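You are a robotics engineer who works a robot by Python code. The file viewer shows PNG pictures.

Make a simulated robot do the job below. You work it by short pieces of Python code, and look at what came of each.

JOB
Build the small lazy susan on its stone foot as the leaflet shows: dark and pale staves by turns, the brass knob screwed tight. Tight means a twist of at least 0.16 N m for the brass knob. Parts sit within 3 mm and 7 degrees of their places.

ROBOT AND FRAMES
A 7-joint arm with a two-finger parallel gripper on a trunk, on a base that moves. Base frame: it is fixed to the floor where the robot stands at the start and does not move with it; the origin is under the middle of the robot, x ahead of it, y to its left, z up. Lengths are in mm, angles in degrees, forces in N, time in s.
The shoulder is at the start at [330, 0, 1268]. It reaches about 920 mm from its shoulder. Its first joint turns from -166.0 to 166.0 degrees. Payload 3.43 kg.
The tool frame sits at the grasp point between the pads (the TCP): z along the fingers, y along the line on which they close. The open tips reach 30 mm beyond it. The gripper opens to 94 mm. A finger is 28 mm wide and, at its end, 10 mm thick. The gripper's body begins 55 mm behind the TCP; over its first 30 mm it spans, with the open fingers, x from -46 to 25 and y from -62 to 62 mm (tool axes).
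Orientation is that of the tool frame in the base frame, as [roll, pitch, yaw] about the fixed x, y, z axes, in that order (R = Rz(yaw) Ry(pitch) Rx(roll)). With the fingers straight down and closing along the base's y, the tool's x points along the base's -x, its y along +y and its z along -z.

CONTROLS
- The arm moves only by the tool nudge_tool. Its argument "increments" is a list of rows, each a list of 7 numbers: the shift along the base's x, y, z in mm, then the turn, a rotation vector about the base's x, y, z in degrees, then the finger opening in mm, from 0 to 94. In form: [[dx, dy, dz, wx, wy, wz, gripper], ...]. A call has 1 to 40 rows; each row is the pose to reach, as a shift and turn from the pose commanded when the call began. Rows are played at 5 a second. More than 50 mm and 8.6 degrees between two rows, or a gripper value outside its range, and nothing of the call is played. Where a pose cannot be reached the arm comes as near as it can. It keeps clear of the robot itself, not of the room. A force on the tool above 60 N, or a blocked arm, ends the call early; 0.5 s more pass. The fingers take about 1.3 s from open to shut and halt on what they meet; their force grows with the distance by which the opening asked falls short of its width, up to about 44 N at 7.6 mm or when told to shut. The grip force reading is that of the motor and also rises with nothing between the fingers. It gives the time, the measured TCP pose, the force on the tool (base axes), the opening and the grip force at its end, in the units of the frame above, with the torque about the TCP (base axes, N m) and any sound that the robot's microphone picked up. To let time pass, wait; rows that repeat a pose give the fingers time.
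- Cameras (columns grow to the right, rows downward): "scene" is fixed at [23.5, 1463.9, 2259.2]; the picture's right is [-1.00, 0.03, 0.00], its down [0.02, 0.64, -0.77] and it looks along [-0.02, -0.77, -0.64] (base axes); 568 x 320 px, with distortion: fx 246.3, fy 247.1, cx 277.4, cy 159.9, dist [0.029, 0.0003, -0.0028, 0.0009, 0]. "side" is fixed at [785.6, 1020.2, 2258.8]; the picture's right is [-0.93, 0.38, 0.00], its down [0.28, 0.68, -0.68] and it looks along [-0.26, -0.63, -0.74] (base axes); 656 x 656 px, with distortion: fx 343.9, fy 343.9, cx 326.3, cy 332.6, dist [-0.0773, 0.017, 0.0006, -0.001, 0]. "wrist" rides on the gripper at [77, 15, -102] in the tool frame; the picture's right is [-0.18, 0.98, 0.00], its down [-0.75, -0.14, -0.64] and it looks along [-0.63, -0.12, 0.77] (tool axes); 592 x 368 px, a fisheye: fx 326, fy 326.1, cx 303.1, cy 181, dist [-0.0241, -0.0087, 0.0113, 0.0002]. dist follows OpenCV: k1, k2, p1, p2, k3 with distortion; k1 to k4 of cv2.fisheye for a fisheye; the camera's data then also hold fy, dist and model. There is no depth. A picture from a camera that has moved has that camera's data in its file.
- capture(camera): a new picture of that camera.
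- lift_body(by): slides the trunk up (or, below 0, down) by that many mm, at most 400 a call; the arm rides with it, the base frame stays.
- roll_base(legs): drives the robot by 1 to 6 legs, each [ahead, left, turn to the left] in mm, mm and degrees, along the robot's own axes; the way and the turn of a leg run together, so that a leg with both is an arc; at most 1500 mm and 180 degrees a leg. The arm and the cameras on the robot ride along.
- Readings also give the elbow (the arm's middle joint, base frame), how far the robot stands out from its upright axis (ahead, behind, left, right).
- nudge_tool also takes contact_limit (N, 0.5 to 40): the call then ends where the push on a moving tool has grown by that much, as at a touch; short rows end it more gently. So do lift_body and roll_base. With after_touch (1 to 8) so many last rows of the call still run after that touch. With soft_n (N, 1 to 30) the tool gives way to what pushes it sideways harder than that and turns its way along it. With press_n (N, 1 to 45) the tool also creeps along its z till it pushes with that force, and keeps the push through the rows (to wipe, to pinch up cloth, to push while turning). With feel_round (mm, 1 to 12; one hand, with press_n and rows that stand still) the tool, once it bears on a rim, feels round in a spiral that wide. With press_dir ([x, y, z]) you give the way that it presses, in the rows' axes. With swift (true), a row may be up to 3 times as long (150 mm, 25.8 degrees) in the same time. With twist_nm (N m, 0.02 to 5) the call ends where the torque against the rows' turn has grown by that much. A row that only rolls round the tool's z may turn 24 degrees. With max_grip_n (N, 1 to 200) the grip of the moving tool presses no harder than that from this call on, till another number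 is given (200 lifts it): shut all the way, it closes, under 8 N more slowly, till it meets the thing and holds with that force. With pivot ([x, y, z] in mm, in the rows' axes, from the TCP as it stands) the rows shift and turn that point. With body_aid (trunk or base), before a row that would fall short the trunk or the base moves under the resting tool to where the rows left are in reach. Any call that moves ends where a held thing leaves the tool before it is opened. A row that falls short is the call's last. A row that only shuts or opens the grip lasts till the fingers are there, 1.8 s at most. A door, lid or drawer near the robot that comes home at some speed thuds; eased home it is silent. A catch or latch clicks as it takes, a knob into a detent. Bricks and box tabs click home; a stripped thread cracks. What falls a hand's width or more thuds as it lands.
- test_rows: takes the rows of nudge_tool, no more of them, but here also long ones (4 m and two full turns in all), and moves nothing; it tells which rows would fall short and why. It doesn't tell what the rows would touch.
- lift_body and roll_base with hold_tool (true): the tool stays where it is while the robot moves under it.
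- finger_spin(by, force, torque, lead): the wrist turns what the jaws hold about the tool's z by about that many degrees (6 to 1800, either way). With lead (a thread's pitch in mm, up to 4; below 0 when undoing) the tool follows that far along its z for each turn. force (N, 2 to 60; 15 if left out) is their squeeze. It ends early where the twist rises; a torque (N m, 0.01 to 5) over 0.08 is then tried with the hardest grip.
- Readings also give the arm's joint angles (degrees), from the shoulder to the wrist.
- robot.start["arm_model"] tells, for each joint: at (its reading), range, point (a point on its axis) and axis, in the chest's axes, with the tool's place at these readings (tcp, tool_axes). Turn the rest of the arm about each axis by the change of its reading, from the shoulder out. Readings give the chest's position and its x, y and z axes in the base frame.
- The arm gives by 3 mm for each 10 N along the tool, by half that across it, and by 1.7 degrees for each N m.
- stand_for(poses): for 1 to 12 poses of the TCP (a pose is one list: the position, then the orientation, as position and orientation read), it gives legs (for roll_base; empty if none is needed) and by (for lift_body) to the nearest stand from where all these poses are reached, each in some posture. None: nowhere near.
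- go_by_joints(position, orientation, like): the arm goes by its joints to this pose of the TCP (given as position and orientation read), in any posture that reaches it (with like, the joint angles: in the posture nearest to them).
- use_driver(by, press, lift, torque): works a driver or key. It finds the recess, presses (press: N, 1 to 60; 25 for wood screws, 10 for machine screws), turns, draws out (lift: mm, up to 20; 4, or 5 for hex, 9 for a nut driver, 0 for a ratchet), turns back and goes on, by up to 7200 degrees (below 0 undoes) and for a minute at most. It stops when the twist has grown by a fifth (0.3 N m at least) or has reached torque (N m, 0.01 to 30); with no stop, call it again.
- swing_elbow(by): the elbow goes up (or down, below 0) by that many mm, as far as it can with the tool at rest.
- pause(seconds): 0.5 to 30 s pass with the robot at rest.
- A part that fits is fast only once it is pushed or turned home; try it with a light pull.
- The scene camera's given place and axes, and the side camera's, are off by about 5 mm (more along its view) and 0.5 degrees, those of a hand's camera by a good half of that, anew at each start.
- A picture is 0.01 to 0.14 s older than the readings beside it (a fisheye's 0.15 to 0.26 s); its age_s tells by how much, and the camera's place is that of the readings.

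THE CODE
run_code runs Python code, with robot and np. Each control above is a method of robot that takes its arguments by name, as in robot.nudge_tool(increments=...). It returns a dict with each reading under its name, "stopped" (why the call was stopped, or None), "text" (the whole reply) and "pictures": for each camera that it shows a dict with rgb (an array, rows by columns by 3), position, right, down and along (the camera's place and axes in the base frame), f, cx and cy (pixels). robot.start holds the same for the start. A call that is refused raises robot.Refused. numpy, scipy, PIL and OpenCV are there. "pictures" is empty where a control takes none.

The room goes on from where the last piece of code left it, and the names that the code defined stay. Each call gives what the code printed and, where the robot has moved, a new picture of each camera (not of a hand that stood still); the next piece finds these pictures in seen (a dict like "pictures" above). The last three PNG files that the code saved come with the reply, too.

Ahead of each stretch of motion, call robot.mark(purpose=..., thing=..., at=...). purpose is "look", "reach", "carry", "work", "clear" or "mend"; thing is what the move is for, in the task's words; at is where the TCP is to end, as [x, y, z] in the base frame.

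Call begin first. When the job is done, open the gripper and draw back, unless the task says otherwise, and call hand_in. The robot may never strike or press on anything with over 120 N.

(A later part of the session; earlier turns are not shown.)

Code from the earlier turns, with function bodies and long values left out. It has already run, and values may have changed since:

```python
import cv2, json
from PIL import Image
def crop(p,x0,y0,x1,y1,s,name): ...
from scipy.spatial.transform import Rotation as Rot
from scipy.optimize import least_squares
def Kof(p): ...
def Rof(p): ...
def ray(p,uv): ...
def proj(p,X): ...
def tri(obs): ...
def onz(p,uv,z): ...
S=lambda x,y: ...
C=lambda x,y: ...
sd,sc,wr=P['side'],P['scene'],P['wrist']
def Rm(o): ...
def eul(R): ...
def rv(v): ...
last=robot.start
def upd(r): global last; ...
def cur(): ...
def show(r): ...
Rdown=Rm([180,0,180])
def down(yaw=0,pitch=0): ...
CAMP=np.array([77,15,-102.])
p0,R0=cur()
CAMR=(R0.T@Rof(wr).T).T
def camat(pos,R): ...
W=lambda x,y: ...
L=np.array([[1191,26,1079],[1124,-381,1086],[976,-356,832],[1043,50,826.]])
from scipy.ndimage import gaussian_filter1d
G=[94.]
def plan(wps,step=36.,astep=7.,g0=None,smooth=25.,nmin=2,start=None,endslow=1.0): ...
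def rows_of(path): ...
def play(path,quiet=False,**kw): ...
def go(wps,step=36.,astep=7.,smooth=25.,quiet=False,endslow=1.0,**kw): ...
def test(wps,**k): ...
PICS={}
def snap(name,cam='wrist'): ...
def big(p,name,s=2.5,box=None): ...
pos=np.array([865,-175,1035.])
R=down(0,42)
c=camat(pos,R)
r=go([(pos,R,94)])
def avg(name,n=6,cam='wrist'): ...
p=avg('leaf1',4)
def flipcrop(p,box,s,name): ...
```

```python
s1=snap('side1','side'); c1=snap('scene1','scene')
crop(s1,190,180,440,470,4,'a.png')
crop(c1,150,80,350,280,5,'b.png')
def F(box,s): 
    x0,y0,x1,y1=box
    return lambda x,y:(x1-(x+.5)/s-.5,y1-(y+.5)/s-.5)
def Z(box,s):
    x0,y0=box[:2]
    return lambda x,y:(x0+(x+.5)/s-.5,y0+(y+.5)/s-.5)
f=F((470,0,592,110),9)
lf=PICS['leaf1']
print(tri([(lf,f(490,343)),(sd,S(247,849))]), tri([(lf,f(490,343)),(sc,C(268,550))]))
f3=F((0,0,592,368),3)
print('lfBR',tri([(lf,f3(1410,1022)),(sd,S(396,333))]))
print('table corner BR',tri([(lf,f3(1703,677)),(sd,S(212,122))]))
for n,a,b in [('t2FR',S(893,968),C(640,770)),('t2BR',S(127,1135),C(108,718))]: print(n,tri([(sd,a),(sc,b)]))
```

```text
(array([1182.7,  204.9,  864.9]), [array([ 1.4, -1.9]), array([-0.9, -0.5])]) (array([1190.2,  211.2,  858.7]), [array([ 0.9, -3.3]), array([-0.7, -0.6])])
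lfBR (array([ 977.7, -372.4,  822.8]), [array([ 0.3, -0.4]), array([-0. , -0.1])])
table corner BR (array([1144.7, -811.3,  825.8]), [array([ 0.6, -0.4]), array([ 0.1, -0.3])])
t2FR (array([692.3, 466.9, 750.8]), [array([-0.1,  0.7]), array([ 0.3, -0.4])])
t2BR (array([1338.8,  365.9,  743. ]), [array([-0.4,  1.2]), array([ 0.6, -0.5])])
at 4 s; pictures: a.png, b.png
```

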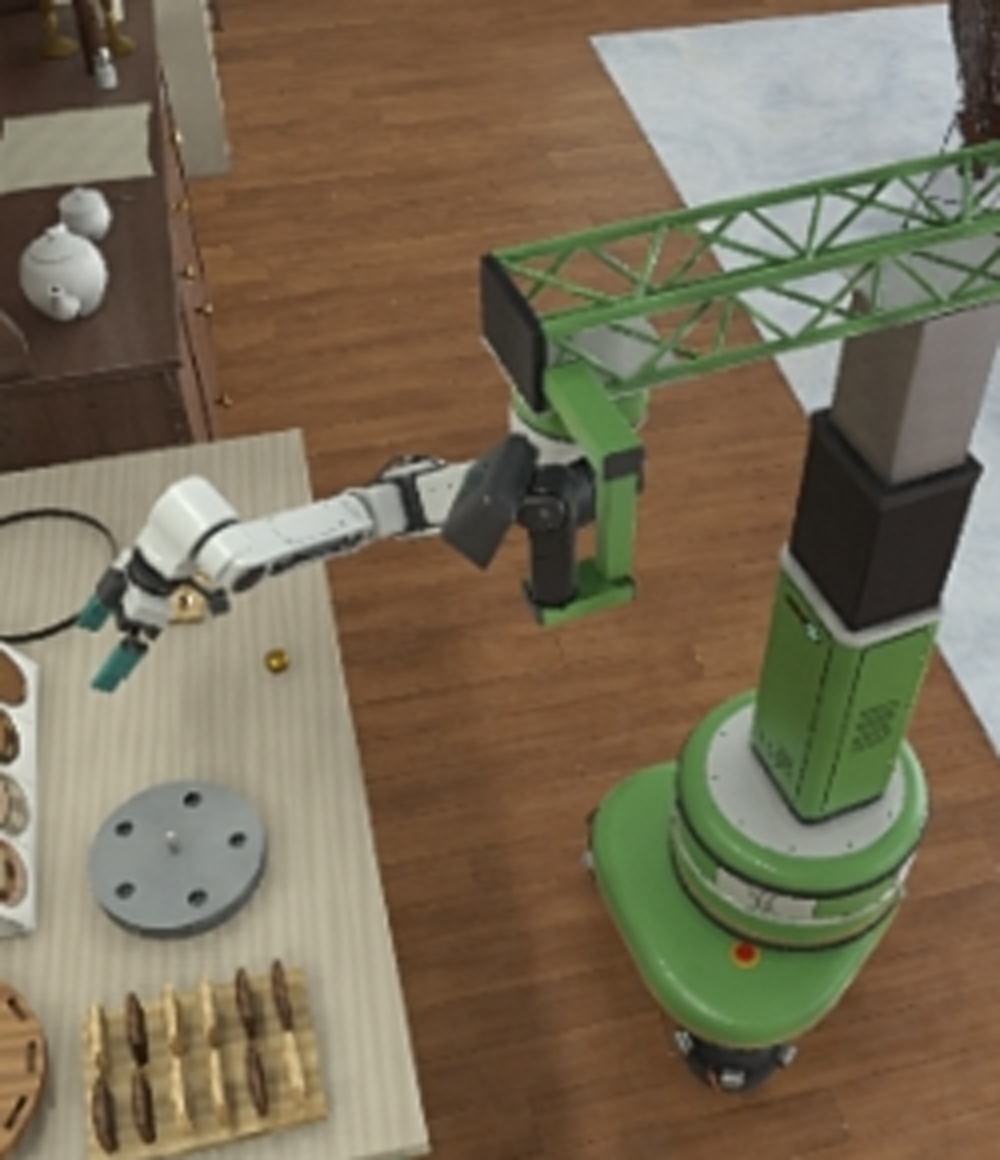

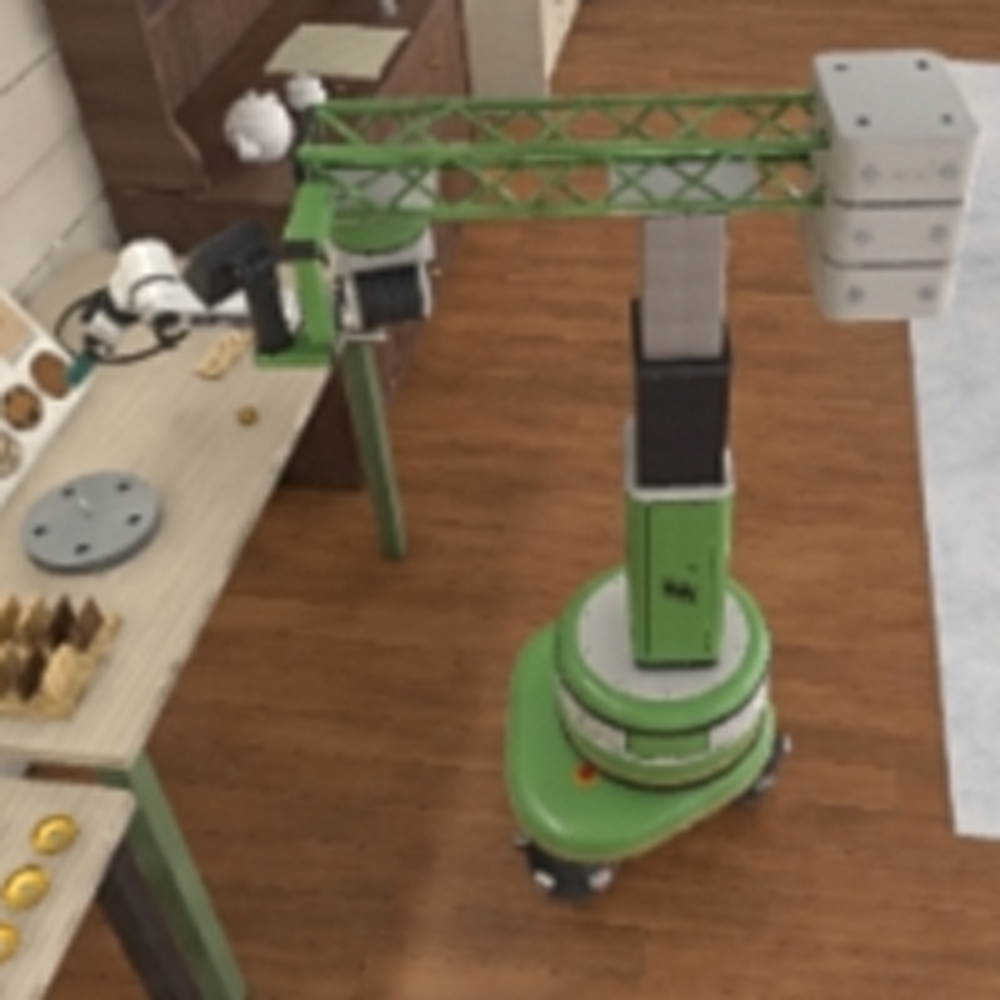

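```python
crop(lf,60,80,260,368,4,'a.png'); crop(lf,370,60,570,368,4,'b.png')
za=Z((190,180),4); zb=Z((150,80),5)
print('bracket',tri([(s1,za(543,622)),(c1,zb(258,362))]))
print('head',tri([(s1,za(487,567)),(c1,zb(208,305))]))
crop(s1,200,290,290,365,12,'c.png')
```

```text
bracket (array([ 464.3,  223.4, 1306.7]), [array([-0. ,  0.4]), array([ 0.1, -0.2])])
head (array([ 512.1,  209.4, 1384.9]), [array([-0. ,  0.4]), array([ 0.1, -0.2])])
at 4 s; pictures: a.png, b.png, c.png
```

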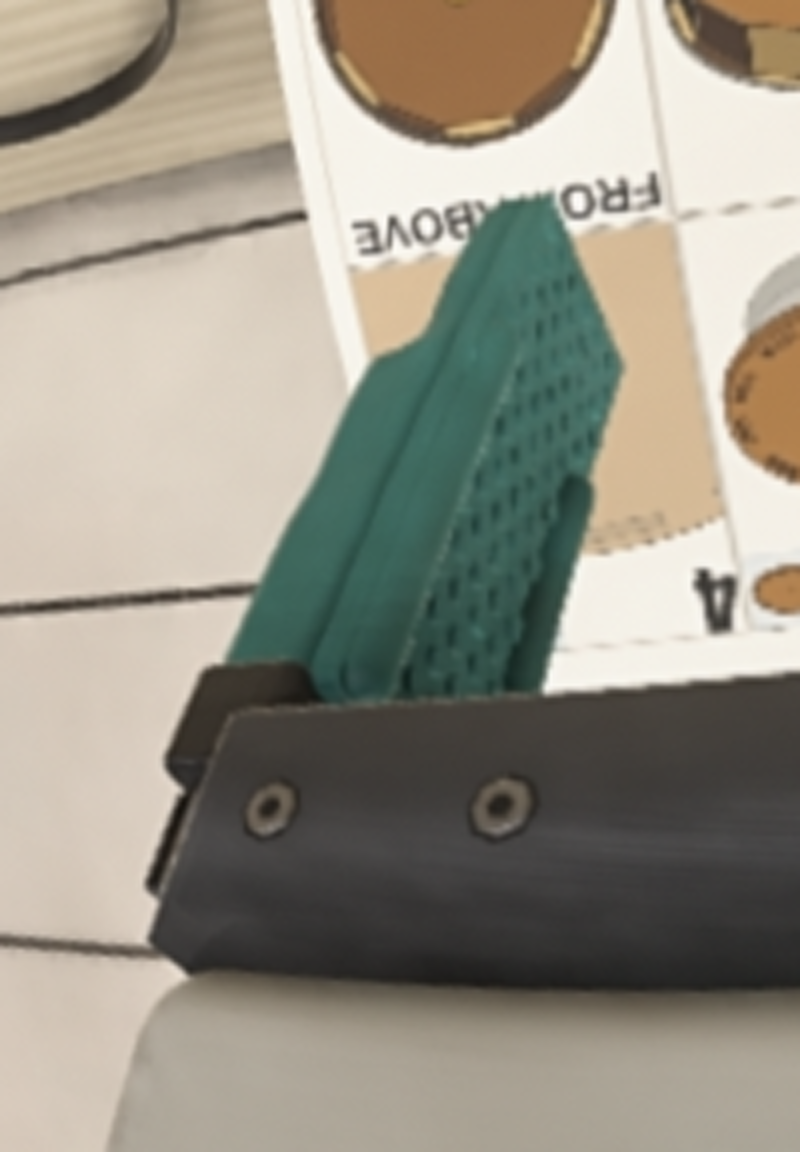

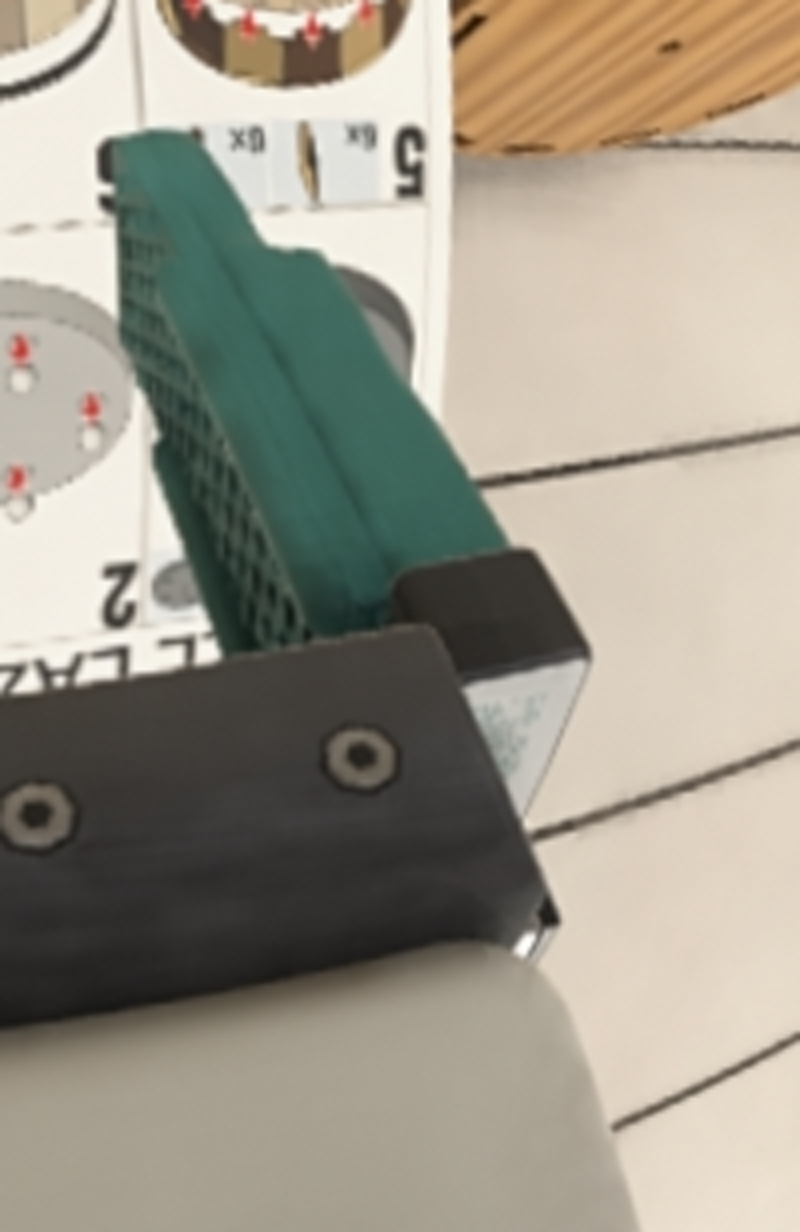

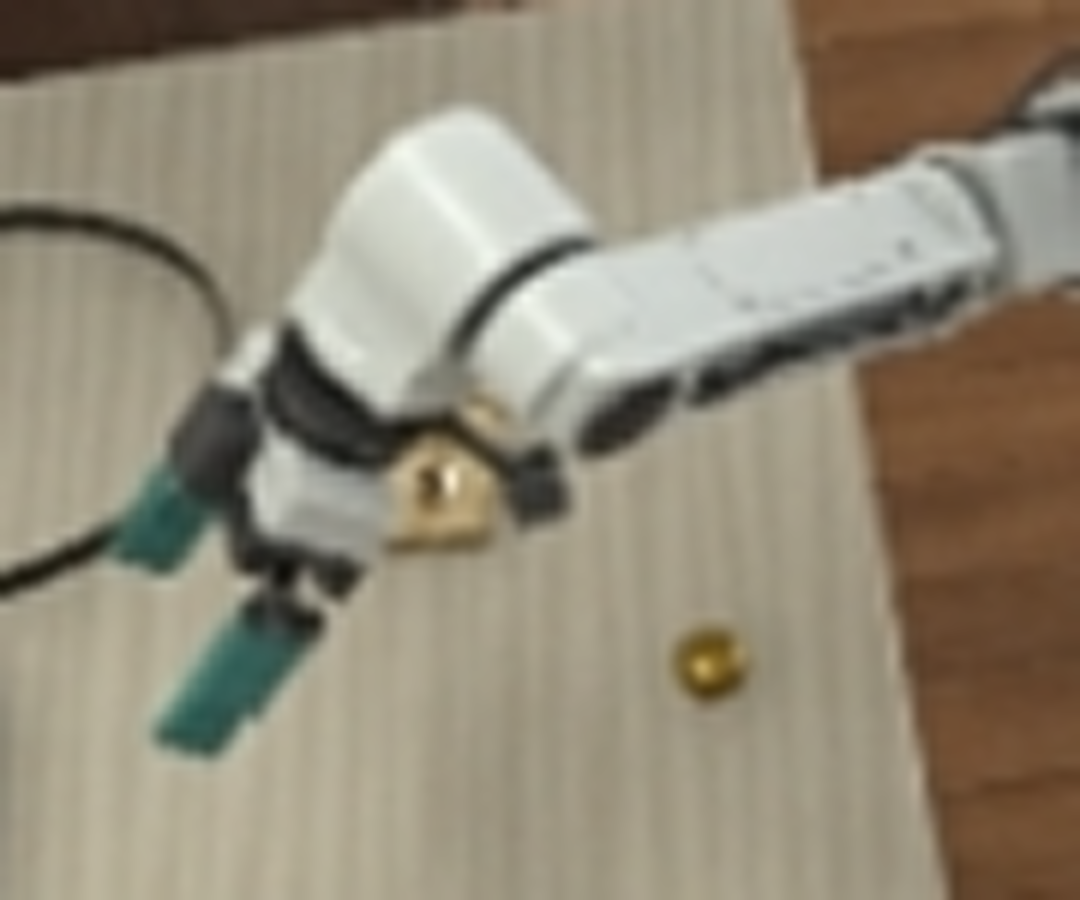

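```python
TC=dict(wr); TC['position']=CAMP.copy(); TC['right'],TC['down'],TC['along']=CAMR
def onp(p,uv,ax,v):
    d=ray(p,uv); return p['position']+d*(v-p['position'][ax])/d[ax]
za=Z((60,80),4); zb=Z((370,60),4)
for n,uv in [('railL front',za(233,713)),('railR front',zb(433,625)),('railL back',za(152,940)),('railR back',zb(545,895)),('whiteL',za(150,1015)),('whiteR',zb(540,975)),('screwL',za(270,808)),('screwR',zb(360,758)),('screwL2',za(502,806)),('screwR2',zb(36,814))]:
    print(n,'x=25',onp(TC,uv,0,25),'x=20',onp(TC,uv,0,20))
for n,uv,y in [('tipL near',za(552,198),-47),('tipL far',za(624,368),-47),('tipR near',zb(117,140),47),('tipR far',zb(120,335),47)]:
    print(n,onp(TC,uv,1,y),'z=30',onp(TC,uv,2,30))
for n,uv in [('tipL outer',za(500,203)),('stepL in',za(425,338)),('stepL out',za(375,360)),('baseL',za(228,660)),('tipR outer',zb(195,135)),('stepR in',zb(265,247)),('stepR out',zb(322,255)),('baseR',zb(508,545)),('carrR',zb(535,552)),('carrR2',zb(590,657))]:
    print(n,onp(TC,uv,0,14), onp(TC,uv,0,11))
```

```text
railL front x=25 [ 25.  -43.7 -59.1] x=20 [ 20.  -49.3 -54.9]
railR front x=25 [ 25.   43.5 -58.9] x=20 [ 20.   46.3 -54.7]
railL back x=25 [ 25.  -43.2 -76.3] x=20 [ 20.  -48.8 -73.9]
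railR back x=25 [ 25.   43.2 -76.4] x=20 [ 20.   45.9 -74. ]
whiteL x=25 [ 25.  -41.3 -81.2] x=20 [ 20.  -46.7 -79.2]
whiteR x=25 [ 25.   41.4 -80.4] x=20 [ 20.   44.  -78.3]
screwL x=25 [ 25.  -37.2 -66.6] x=20 [ 20.  -42.3 -63.2]
screwR x=25 [ 25.   36.5 -66.4] x=20 [ 20.   38.5 -63. ]
screwL2 x=25 [ 25.  -20.6 -66.6] x=20 [ 20.  -24.  -63.2]
screwR2 x=25 [ 25.   19.9 -66.4] x=20 [ 20.   20.3 -62.9]
tipL near [ 13.1 -47.   24.3] z=30 [ 10.2 -49.8  30. ]
tipL far [-12.6 -47.   24.4] z=30 [-16.6 -49.8  30. ]
tipR near [ 9.9 47.  31.5] z=30 [10.6 46.6 30. ]
tipR far [-18.4  47.   33. ] z=30 [-16.4  46.3  30. ]
tipL outer [ 14.  -53.6  24.3] [ 11.  -56.9  30.3]
stepL in [ 14. -54.  -2.] [ 11.  -57.3   2.7]
stepL out [ 14.  -59.5  -4.3] [ 11.  -63.    0.3]
baseL [ 14.  -59.4 -44.3] [ 11.  -62.9 -41.5]
tipR outer [14.  53.7 22.4] [11.  55.6 28.4]
stepR in [14.  53.1 -2. ] [11.  55.   2.8]
stepR out [14.  58.1 -4.5] [11.  60.1  0.2]
baseR [ 14.   58.2 -44. ] [ 11.   60.2 -41.2]
carrR [ 14.   60.  -45.1] [ 11.   62.1 -42.4]
carrR2 [ 14.   59.6 -55.1] [ 11.   61.8 -52.9]
at 4 s; pictures: none, as the robot has not moved
```

```python
AM=robot.start['arm_model']
AX=np.array(AM['axis'],float); AX/=np.linalg.norm(AX,axis=1)[:,None]
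PT=np.array(AM['point'],float); Q0=np.array(AM['at'],float); RG=np.array(AM['range'],float)
T0=np.array(AM['tcp'],float); TA=np.array(AM['tool_axes'],float).T
def fk(q,chest=None,Rc=None):
    if chest is None: chest=np.array(last['chest position']); Rc=np.array(last['chest axes']).T
    R=np.eye(3); t=np.zeros(3); pts=[]; axs=[]
    for i in range(7):
        pts.append(R@PT[i]+t); axs.append(R@AX[i])
        Ri=rv(AX[i]*(q[i]-Q0[i])); ti=PT[i]-Ri@PT[i]
        t=R@ti+t; R=R@Ri
    return chest+Rc@(R@T0+t),Rc@R@TA,chest+np.array(pts)@Rc.T,np.array(axs)@Rc.T
p,R,pts,_=fk(last['joint angles']); print(p,eul(R),last['position'],last['orientation'],pts[3],last['elbow'])
def campose(p):
    R=Rof(p).T@np.linalg.inv(CAMR.T); U,_,V=np.linalg.svd(R); R=U@V
    return np.array(p['position'])-R@CAMP,R
for q in (wr,lf): 
    a,b=campose(q); print(np.round(a,2).tolist(),np.round(eul(b),2).tolist())
print(last['chest position'],last['robot x, y, heading'],last['stands out'],last['trunk travel left (down, up)'])
def ik(p,R,q0,chest,Rc,w=0.02):
    def f(q):
        a,b,_,_=fk(q,chest,Rc)
        return np.r_[a-p,3*Rot.from_matrix(b@R.T).as_rotvec(degrees=True),w*(q-q0)]
    s=least_squares(f,np.clip(q0,RG[:,0]+1,RG[:,1]-1),bounds=(RG[:,0],RG[:,1]))
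    return s.x,np.linalg.norm(s.fun[:6])
def stand(x,y,h,z=1268.): Rc=rv([0,0,h]); return np.array([x,y,0])+Rc@np.array([330,0,0])+[0,0,z],Rc
q0=np.array(last['joint angles'])
for st in [(170,-30,0),(170,-60,0),(200,-60,0)]:
    ch,Rc=stand(*st); print(st)
    for n,p,R in [('b1',(705,-571,860),down(-9)),('b1up',(705,-571,940),down(-9)),('b5',(758,-401,860),down(-9)),('foot',(790,36,880),down(-9)),('foot',(929,51,950),down(-9))]:
        q,e=ik(np.array(p,float),R,q0,ch,Rc); print('  ',n,q,round(e,1),fk(q,ch,Rc)[2][3])
print(robot.stand_for(poses=[[705,-571,860,180,0,171],[705,-571,940,180,0,171],[929,51,900,180,0,171],[790,36,900,180,0,171]])['text'])
```

```text
[ 865.5 -174.1 1036.4] [179.9  41.9 179.7] [864.8, -175.8, 1035.6] [179.9, 41.9, 179.7] [ 439.1 -267.9 1034.4] [436.0, -269.1, 1037.7]
[466.1, -460.52, 1045.37] [179.9, 0.0, 180.0]
[867.25, -176.22, 1037.51] [179.98, 42.09, 179.74]
[331.0, 1.0, 1268.7] [0.8, -3.2, -0.0] [895.0, 450.0, 290.0, 353.0] [-463.0, 147.0]
(170, -30, 0)
   b1 [-73.9 -57.4  96.9  83.4  56.9 -92.3 -16.4] 0.0 [ 448.3 -343.1 1072.5]
   b1up [ -73.4  -61.5  102.7   90.4   61.  -101.3  -13.4] 0.0 [ 440.6 -356.5 1098.4]
   b5 [-68.4 -53.3  82.1 113.5  53.3 -97.9  10.9] 0.0 [ 426.1 -317.3 1042.3]
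   foot [-109.7  -39.7   63.8  141.2   39.3 -115.    80.3] 0.0 [ 607.1 -230.   972.4]
   foot [-135.9  -50.3   96.2  123.5   57.5 -115.    78.8] 0.0 [ 732.7 -203.6 1034.3]
(170, -60, 0)
   b1 [-70.4 -56.1  94.   91.1  56.1 -93.9 -11.9] 0.0 [ 431.2 -363.9 1063.4]
   b1up [ -70.5  -59.9  100.7   97.8   60.8 -103.1   -9. ] 0.0 [ 426.4 -378.1 1088.2]
   b5 [-67.3 -53.7  78.4 118.2  52.8 -97.9  15.7] 0.0 [ 420.2 -345.8 1042.4]
   foot [-116.6  -39.5   65.7  140.    39.8 -115.    85.4] 0.0 [ 631.  -244.9  972.2]
   foot [-140.7  -50.2   97.2  122.1   57.2 -115.    81.8] 0.0 [ 746.4 -213.6 1034.4]
(200, -60, 0)
   b1 [-65.7 -56.1  92.3  93.8  56.2 -94.1 -13.4] 0.0 [ 436.8 -356.7 1062.6]
   b1up [ -66.   -59.6   99.6  100.4   61.  -103.5  -10.7] 0.0 [ 432.5 -370.2 1085.9]
   b5 [-62.  -56.1  74.5 121.6  53.5 -96.   15.4] 0.0 [ 419.9 -343.9 1053. ]
   foot [-113.3  -40.3   58.9  144.2   37.7 -115.    88.7] 0.0 [ 648.6 -254.3  972.9]
   foot [-137.5  -50.5   92.9  128.    58.3 -115.    86.2] 0.0 [ 767.2 -226.7 1033.9]
legs: [[150.0, -75.0, 0.0]]
by: 0.0
at 4 s; pictures: scene, wrist, side
```

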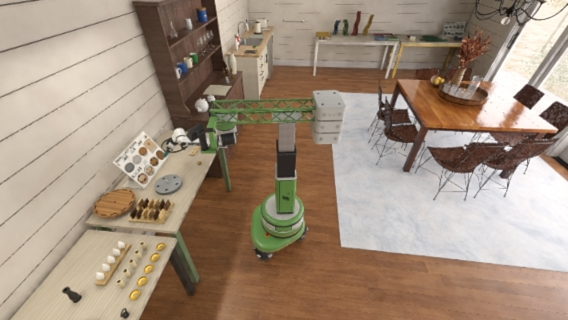

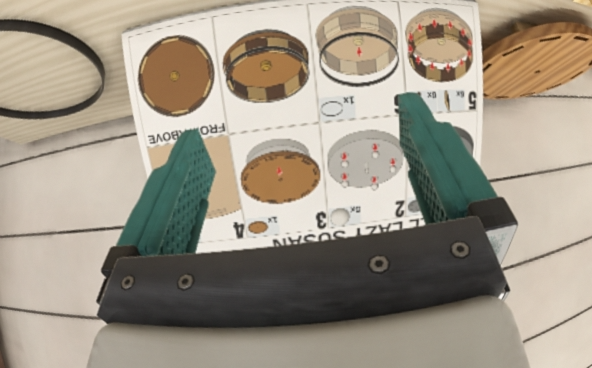

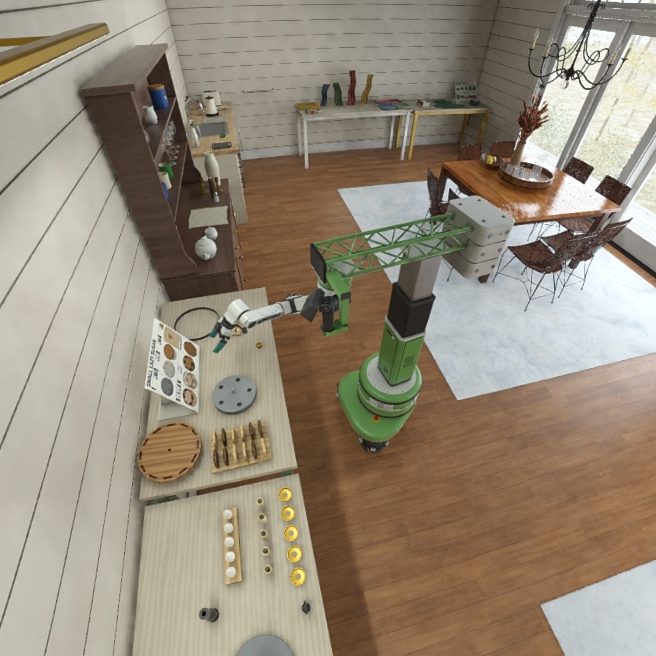

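```python
for q in (last['pictures']['wrist'],lf,seen['wrist'],robot.capture(camera='wrist')['pictures']['wrist']): 
    a,b=campose(q); print(np.round(a,2).tolist(),np.round(eul(b),2).tolist(),q['age_s'],q['position'])
r=robot.capture(camera='wrist'); print(r.keys(), r['text'])
print(robot.test_rows(increments=[[0,0,0,0,0,0,94]]))
```

```text
Traceback (most recent call last):
  File "code10", line 2, in <module>
    for q in (last['pictures']['wrist'],lf,seen['wrist'],robot.capture(camera='wrist')['pictures']['wrist']):
              ~~~~~~~~~~~~~~~~^^^^^^^^^
KeyError: 'wrist'
at 4 s; pictures: none, as the robot has not moved
```

```python
print(last['pictures'].keys())
for q in (lf,seen['wrist'],robot.capture(camera='wrist')['pictures']['wrist']): 
    a,b=campose(q); print(np.round(a,2).tolist(),np.round(eul(b),2).tolist(),q['age_s'],q['position'])
r=robot.capture(camera='wrist'); print(r.keys(), r['text'])
print(robot.test_rows(increments=[[0,0,0,0,0,0,94]]))
```

```text
dict_keys([])
[867.25, -176.22, 1037.51] [179.98, 42.09, 179.74] 0.198 [ 741.8 -160.7 1061.6]
[867.25, -176.22, 1037.51] [179.98, 42.09, 179.74] 0.198 [ 741.8 -160.7 1061.6]
[867.25, -176.22, 1037.51] [179.98, 42.09, 179.74] 0.198 [ 741.8 -160.7 1061.6]
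dict_keys(['stopped', 'text', 'taken', 'pictures']) taken
{'stopped': None, 'text': 'every row is in reach', 'every row is in reach': '', 'pictures': {}}
at 4 s; pictures: scene, wrist, side
```

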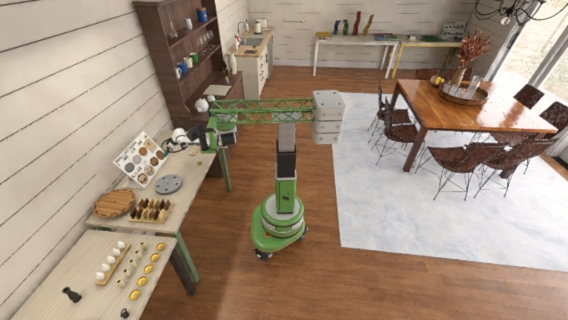

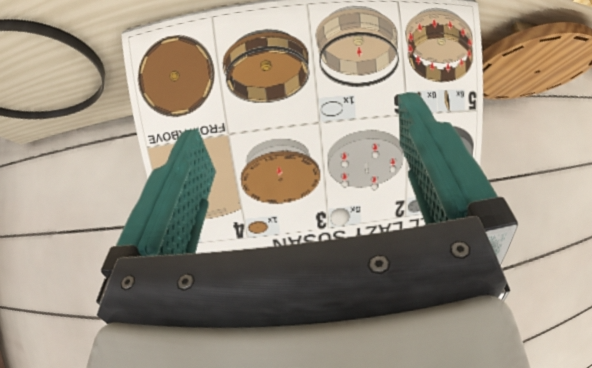

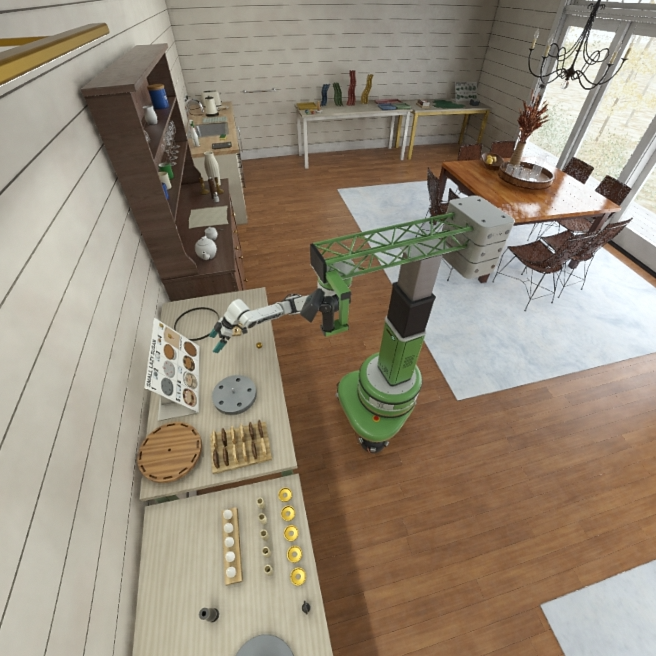

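```python
r=upd(robot.pause(seconds=0.5)); show(r); print(r['chest position'],r['robot x, y, heading'])
q=robot.capture(camera='wrist')['pictures']['wrist']; a,b=campose(q); print(np.round(a,2).tolist(),np.round(eul(b),2).tolist())
```

```text
{'t': 4.2, 'position': [863.2, -175.4, 1034.5], 'orientation': [179.9, 41.9, 179.7], 'wrist_force': [0.0, 0.3, -0.4], 'wrist_torque': [-0.02, -0.02, -0.03], 'grip_width': 93.9, 'grasp_force': 0.0, 'joint angles': [-104.5, -49.7, 99.7, 122.6, 34.4, -81.7, 31.6], 'elbow': [436.7, -268.5, 1033.0], 'stopped': None}
  > mean force: [-0.43, -0.05, 0.14]
[331.0, 1.1, 1268.7] [0.8, -3.2, -0.0]
[865.27, -175.41, 1036.3] [179.93, 42.09, 179.8]
at 4 s; pictures: scene, wrist, side
```

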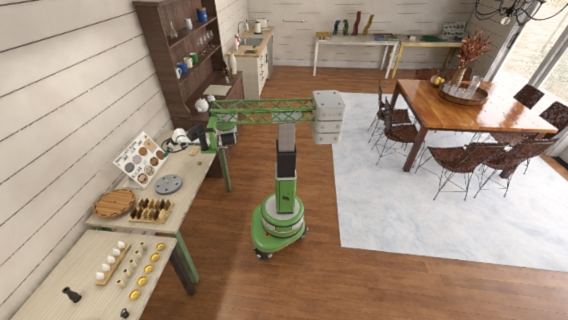

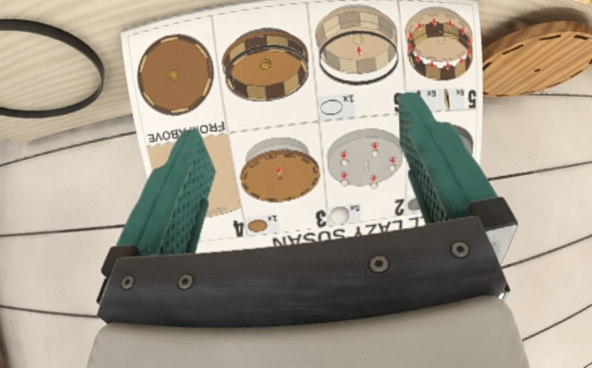

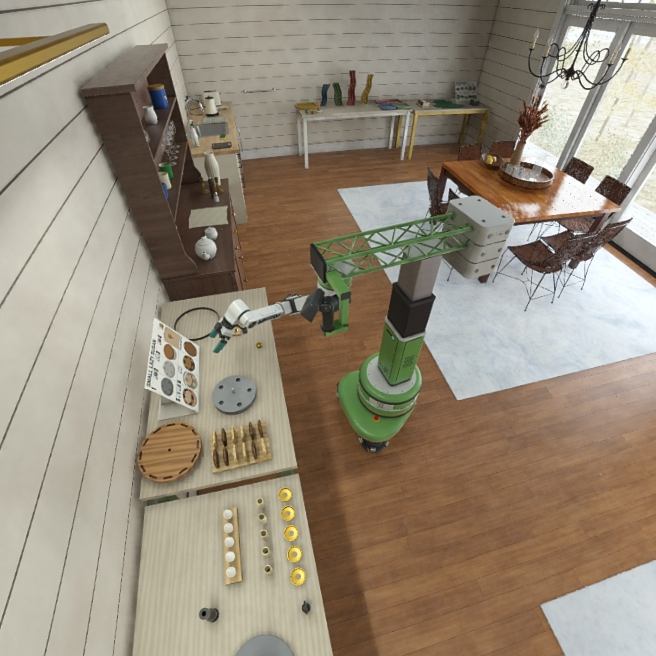

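```python
PICS['leaf2']=dict(seen['wrist'],tcp=cur())
hv=np.array([752,-402,925.])
robot.mark(purpose='reach',thing='steel ball',at=[758,-401,858])
r=upd(robot.roll_base(legs=[[50,-130,0]])); show(r); print(r['robot x, y, heading'])
wp=[(hv,down(-12),34)]
if 'every row' in test(wp):
    r=go(wp,endslow=1.5)
    p=snap('b5h'); big(p,'a.png',3)
    print(campose(p)[0],eul(campose(p)[1]))
```

```text
{'t': 5.7, 'position': [914.0, -308.4, 1035.5], 'orientation': [179.8, 42.0, 179.6], 'wrist_force': [0.0, -0.4, -0.1], 'wrist_torque': [0.0, 0.04, 0.01], 'grip_width': 93.9, 'grasp_force': 0.0, 'joint angles': [-104.5, -49.7, 99.7, 122.5, 34.5, -81.7, 31.6], 'elbow': [489.8, -399.3, 1034.8], 'stopped': None}
[50.8, -129.5, -0.1]
every row is in reach
{'t': 9.0, 'position': [754.2, -400.0, 925.3], 'orientation': [-179.9, 0.1, 168.1], 'wrist_force': [-0.9, -0.8, 0.2], 'wrist_torque': [0.02, -0.02, -0.04], 'grip_width': 33.7, 'grasp_force': 0.1, 'joint angles': [-90.7, -52.7, 93.0, 117.3, 56.7, -108.4, 33.4], 'elbow': [421.6, -423.7, 1046.3], 'stopped': None}
  > joints allow a turn about the tool's z of: [140.0, -210.0]
[ 753.1 -401.3  924.9] [-180.     0.   168.1]
at 9 s; pictures: scene, wrist, side, a.png
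```

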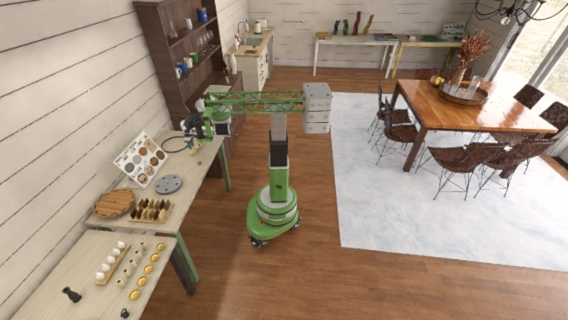

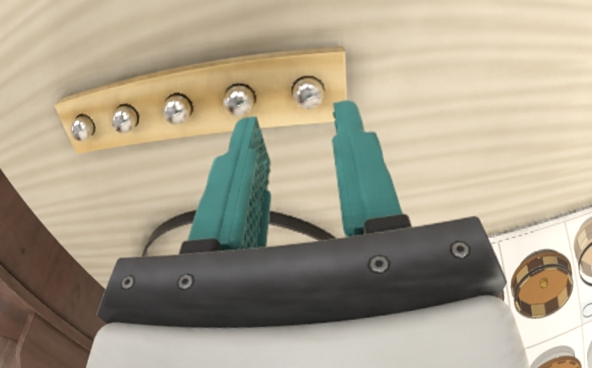

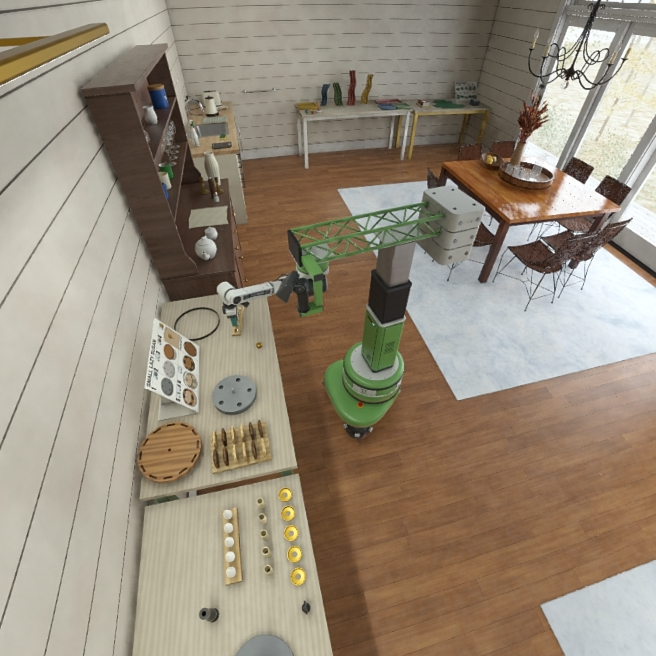

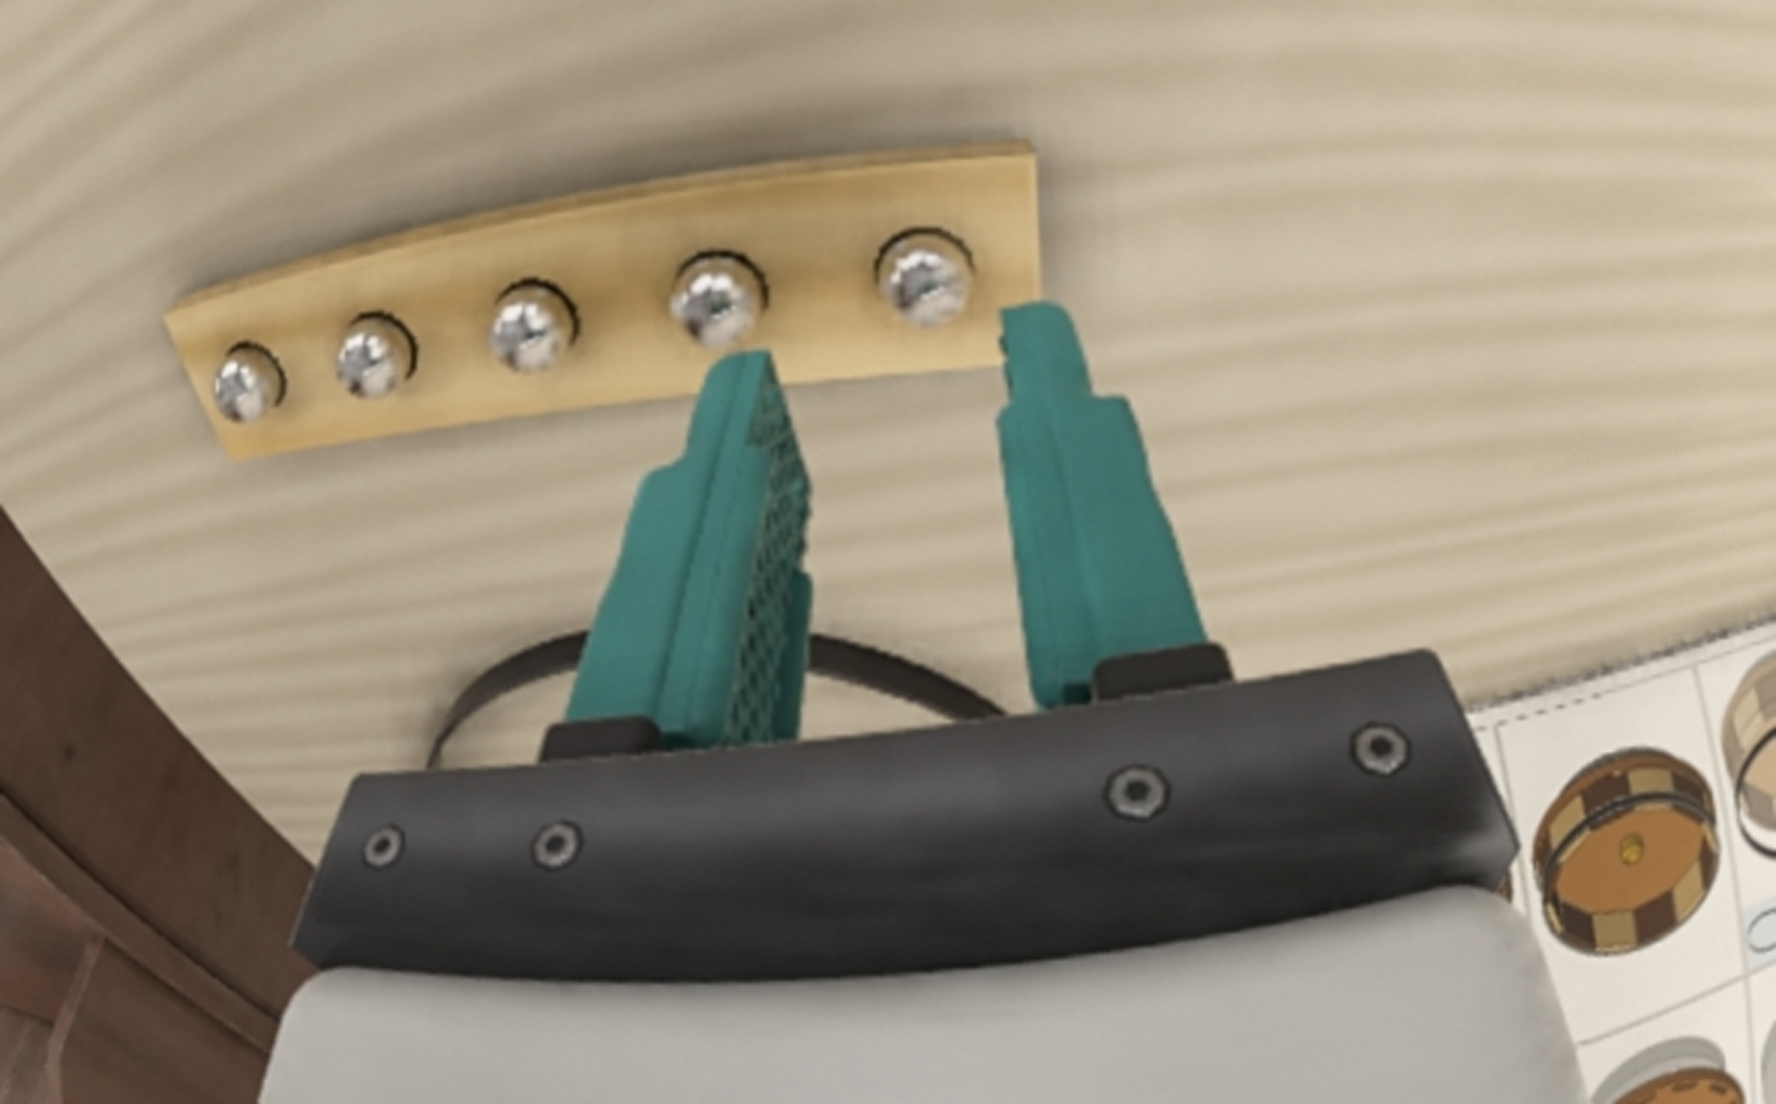

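```python
h=PICS['b5h']; z3=Z((0,0),3)
crop(wr,230,195,410,245,10,'a.png')
crop(h,160,40,360,130,9,'b.png')
bw=[W(170,275),W(265,284),W(359,292),W(450,296),W(540,300)]
bh=[z3(246,386),z3(372,359),z3(530,329),z3(715,303),z3(926,281)]
for a,b in zip(bw,bh): print(tri([(wr,a),(h,b)]))
for n,a,b in [('rack c1',W(120,228),z3(166,317)),('rack c2',W(598,262),z3(1035,153)),('c3',W(122,302),z3(230,458))]: print(n,tri([(wr,a),(h,b)]))
for n,uv,y in [('tipL near',z3(768,351),-16.85),('tipL far',z3(809,490),-16.85),('tipR near',z3(1001,310),16.85)]:
    print(n,onp(TC,uv,1,y),'z=28',onp(TC,uv,2,28))
```

```text
(array([ 708.6, -573.7,  835.1]), [array([-0.7,  1.1]), array([ 0.9, -2.1])])
(array([ 721.8, -530.5,  835.4]), [array([-0.7,  0.9]), array([ 0.9, -2. ])])
(array([ 735.3, -487.4,  835.1]), [array([-0.5,  0.6]), array([ 0.8, -1.4])])
(array([ 749.1, -444.9,  833.4]), [array([-0.7,  0.6]), array([ 1.2, -1.7])])
(array([ 763.5, -400.5,  831.7]), [array([-0.8,  0.5]), array([ 1.4, -1.6])])
rack c1 (array([ 678.5, -589.6,  830.5]), [array([-0.6,  1. ]), array([ 0.8, -1.8])])
rack c2 (array([ 746.4, -369.4,  827.1]), [array([-0.3,  0.1]), array([ 0.6, -0.4])])
c3 (array([ 724.4, -603. ,  832.8]), [array([-0.2,  0.3]), array([ 0.2, -0.6])])
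tipL near [ 16.3 -16.9  18.7] z=28 [ 11.6 -19.3  28. ]
tipL far [ -8.  -16.8  17.8] z=28 [-15.2 -19.6  28. ]
tipR near [-16.8  16.9  85. ] z=28 [11.8 16.3 28. ]
at 9 s; pictures: a.png, b.png
```

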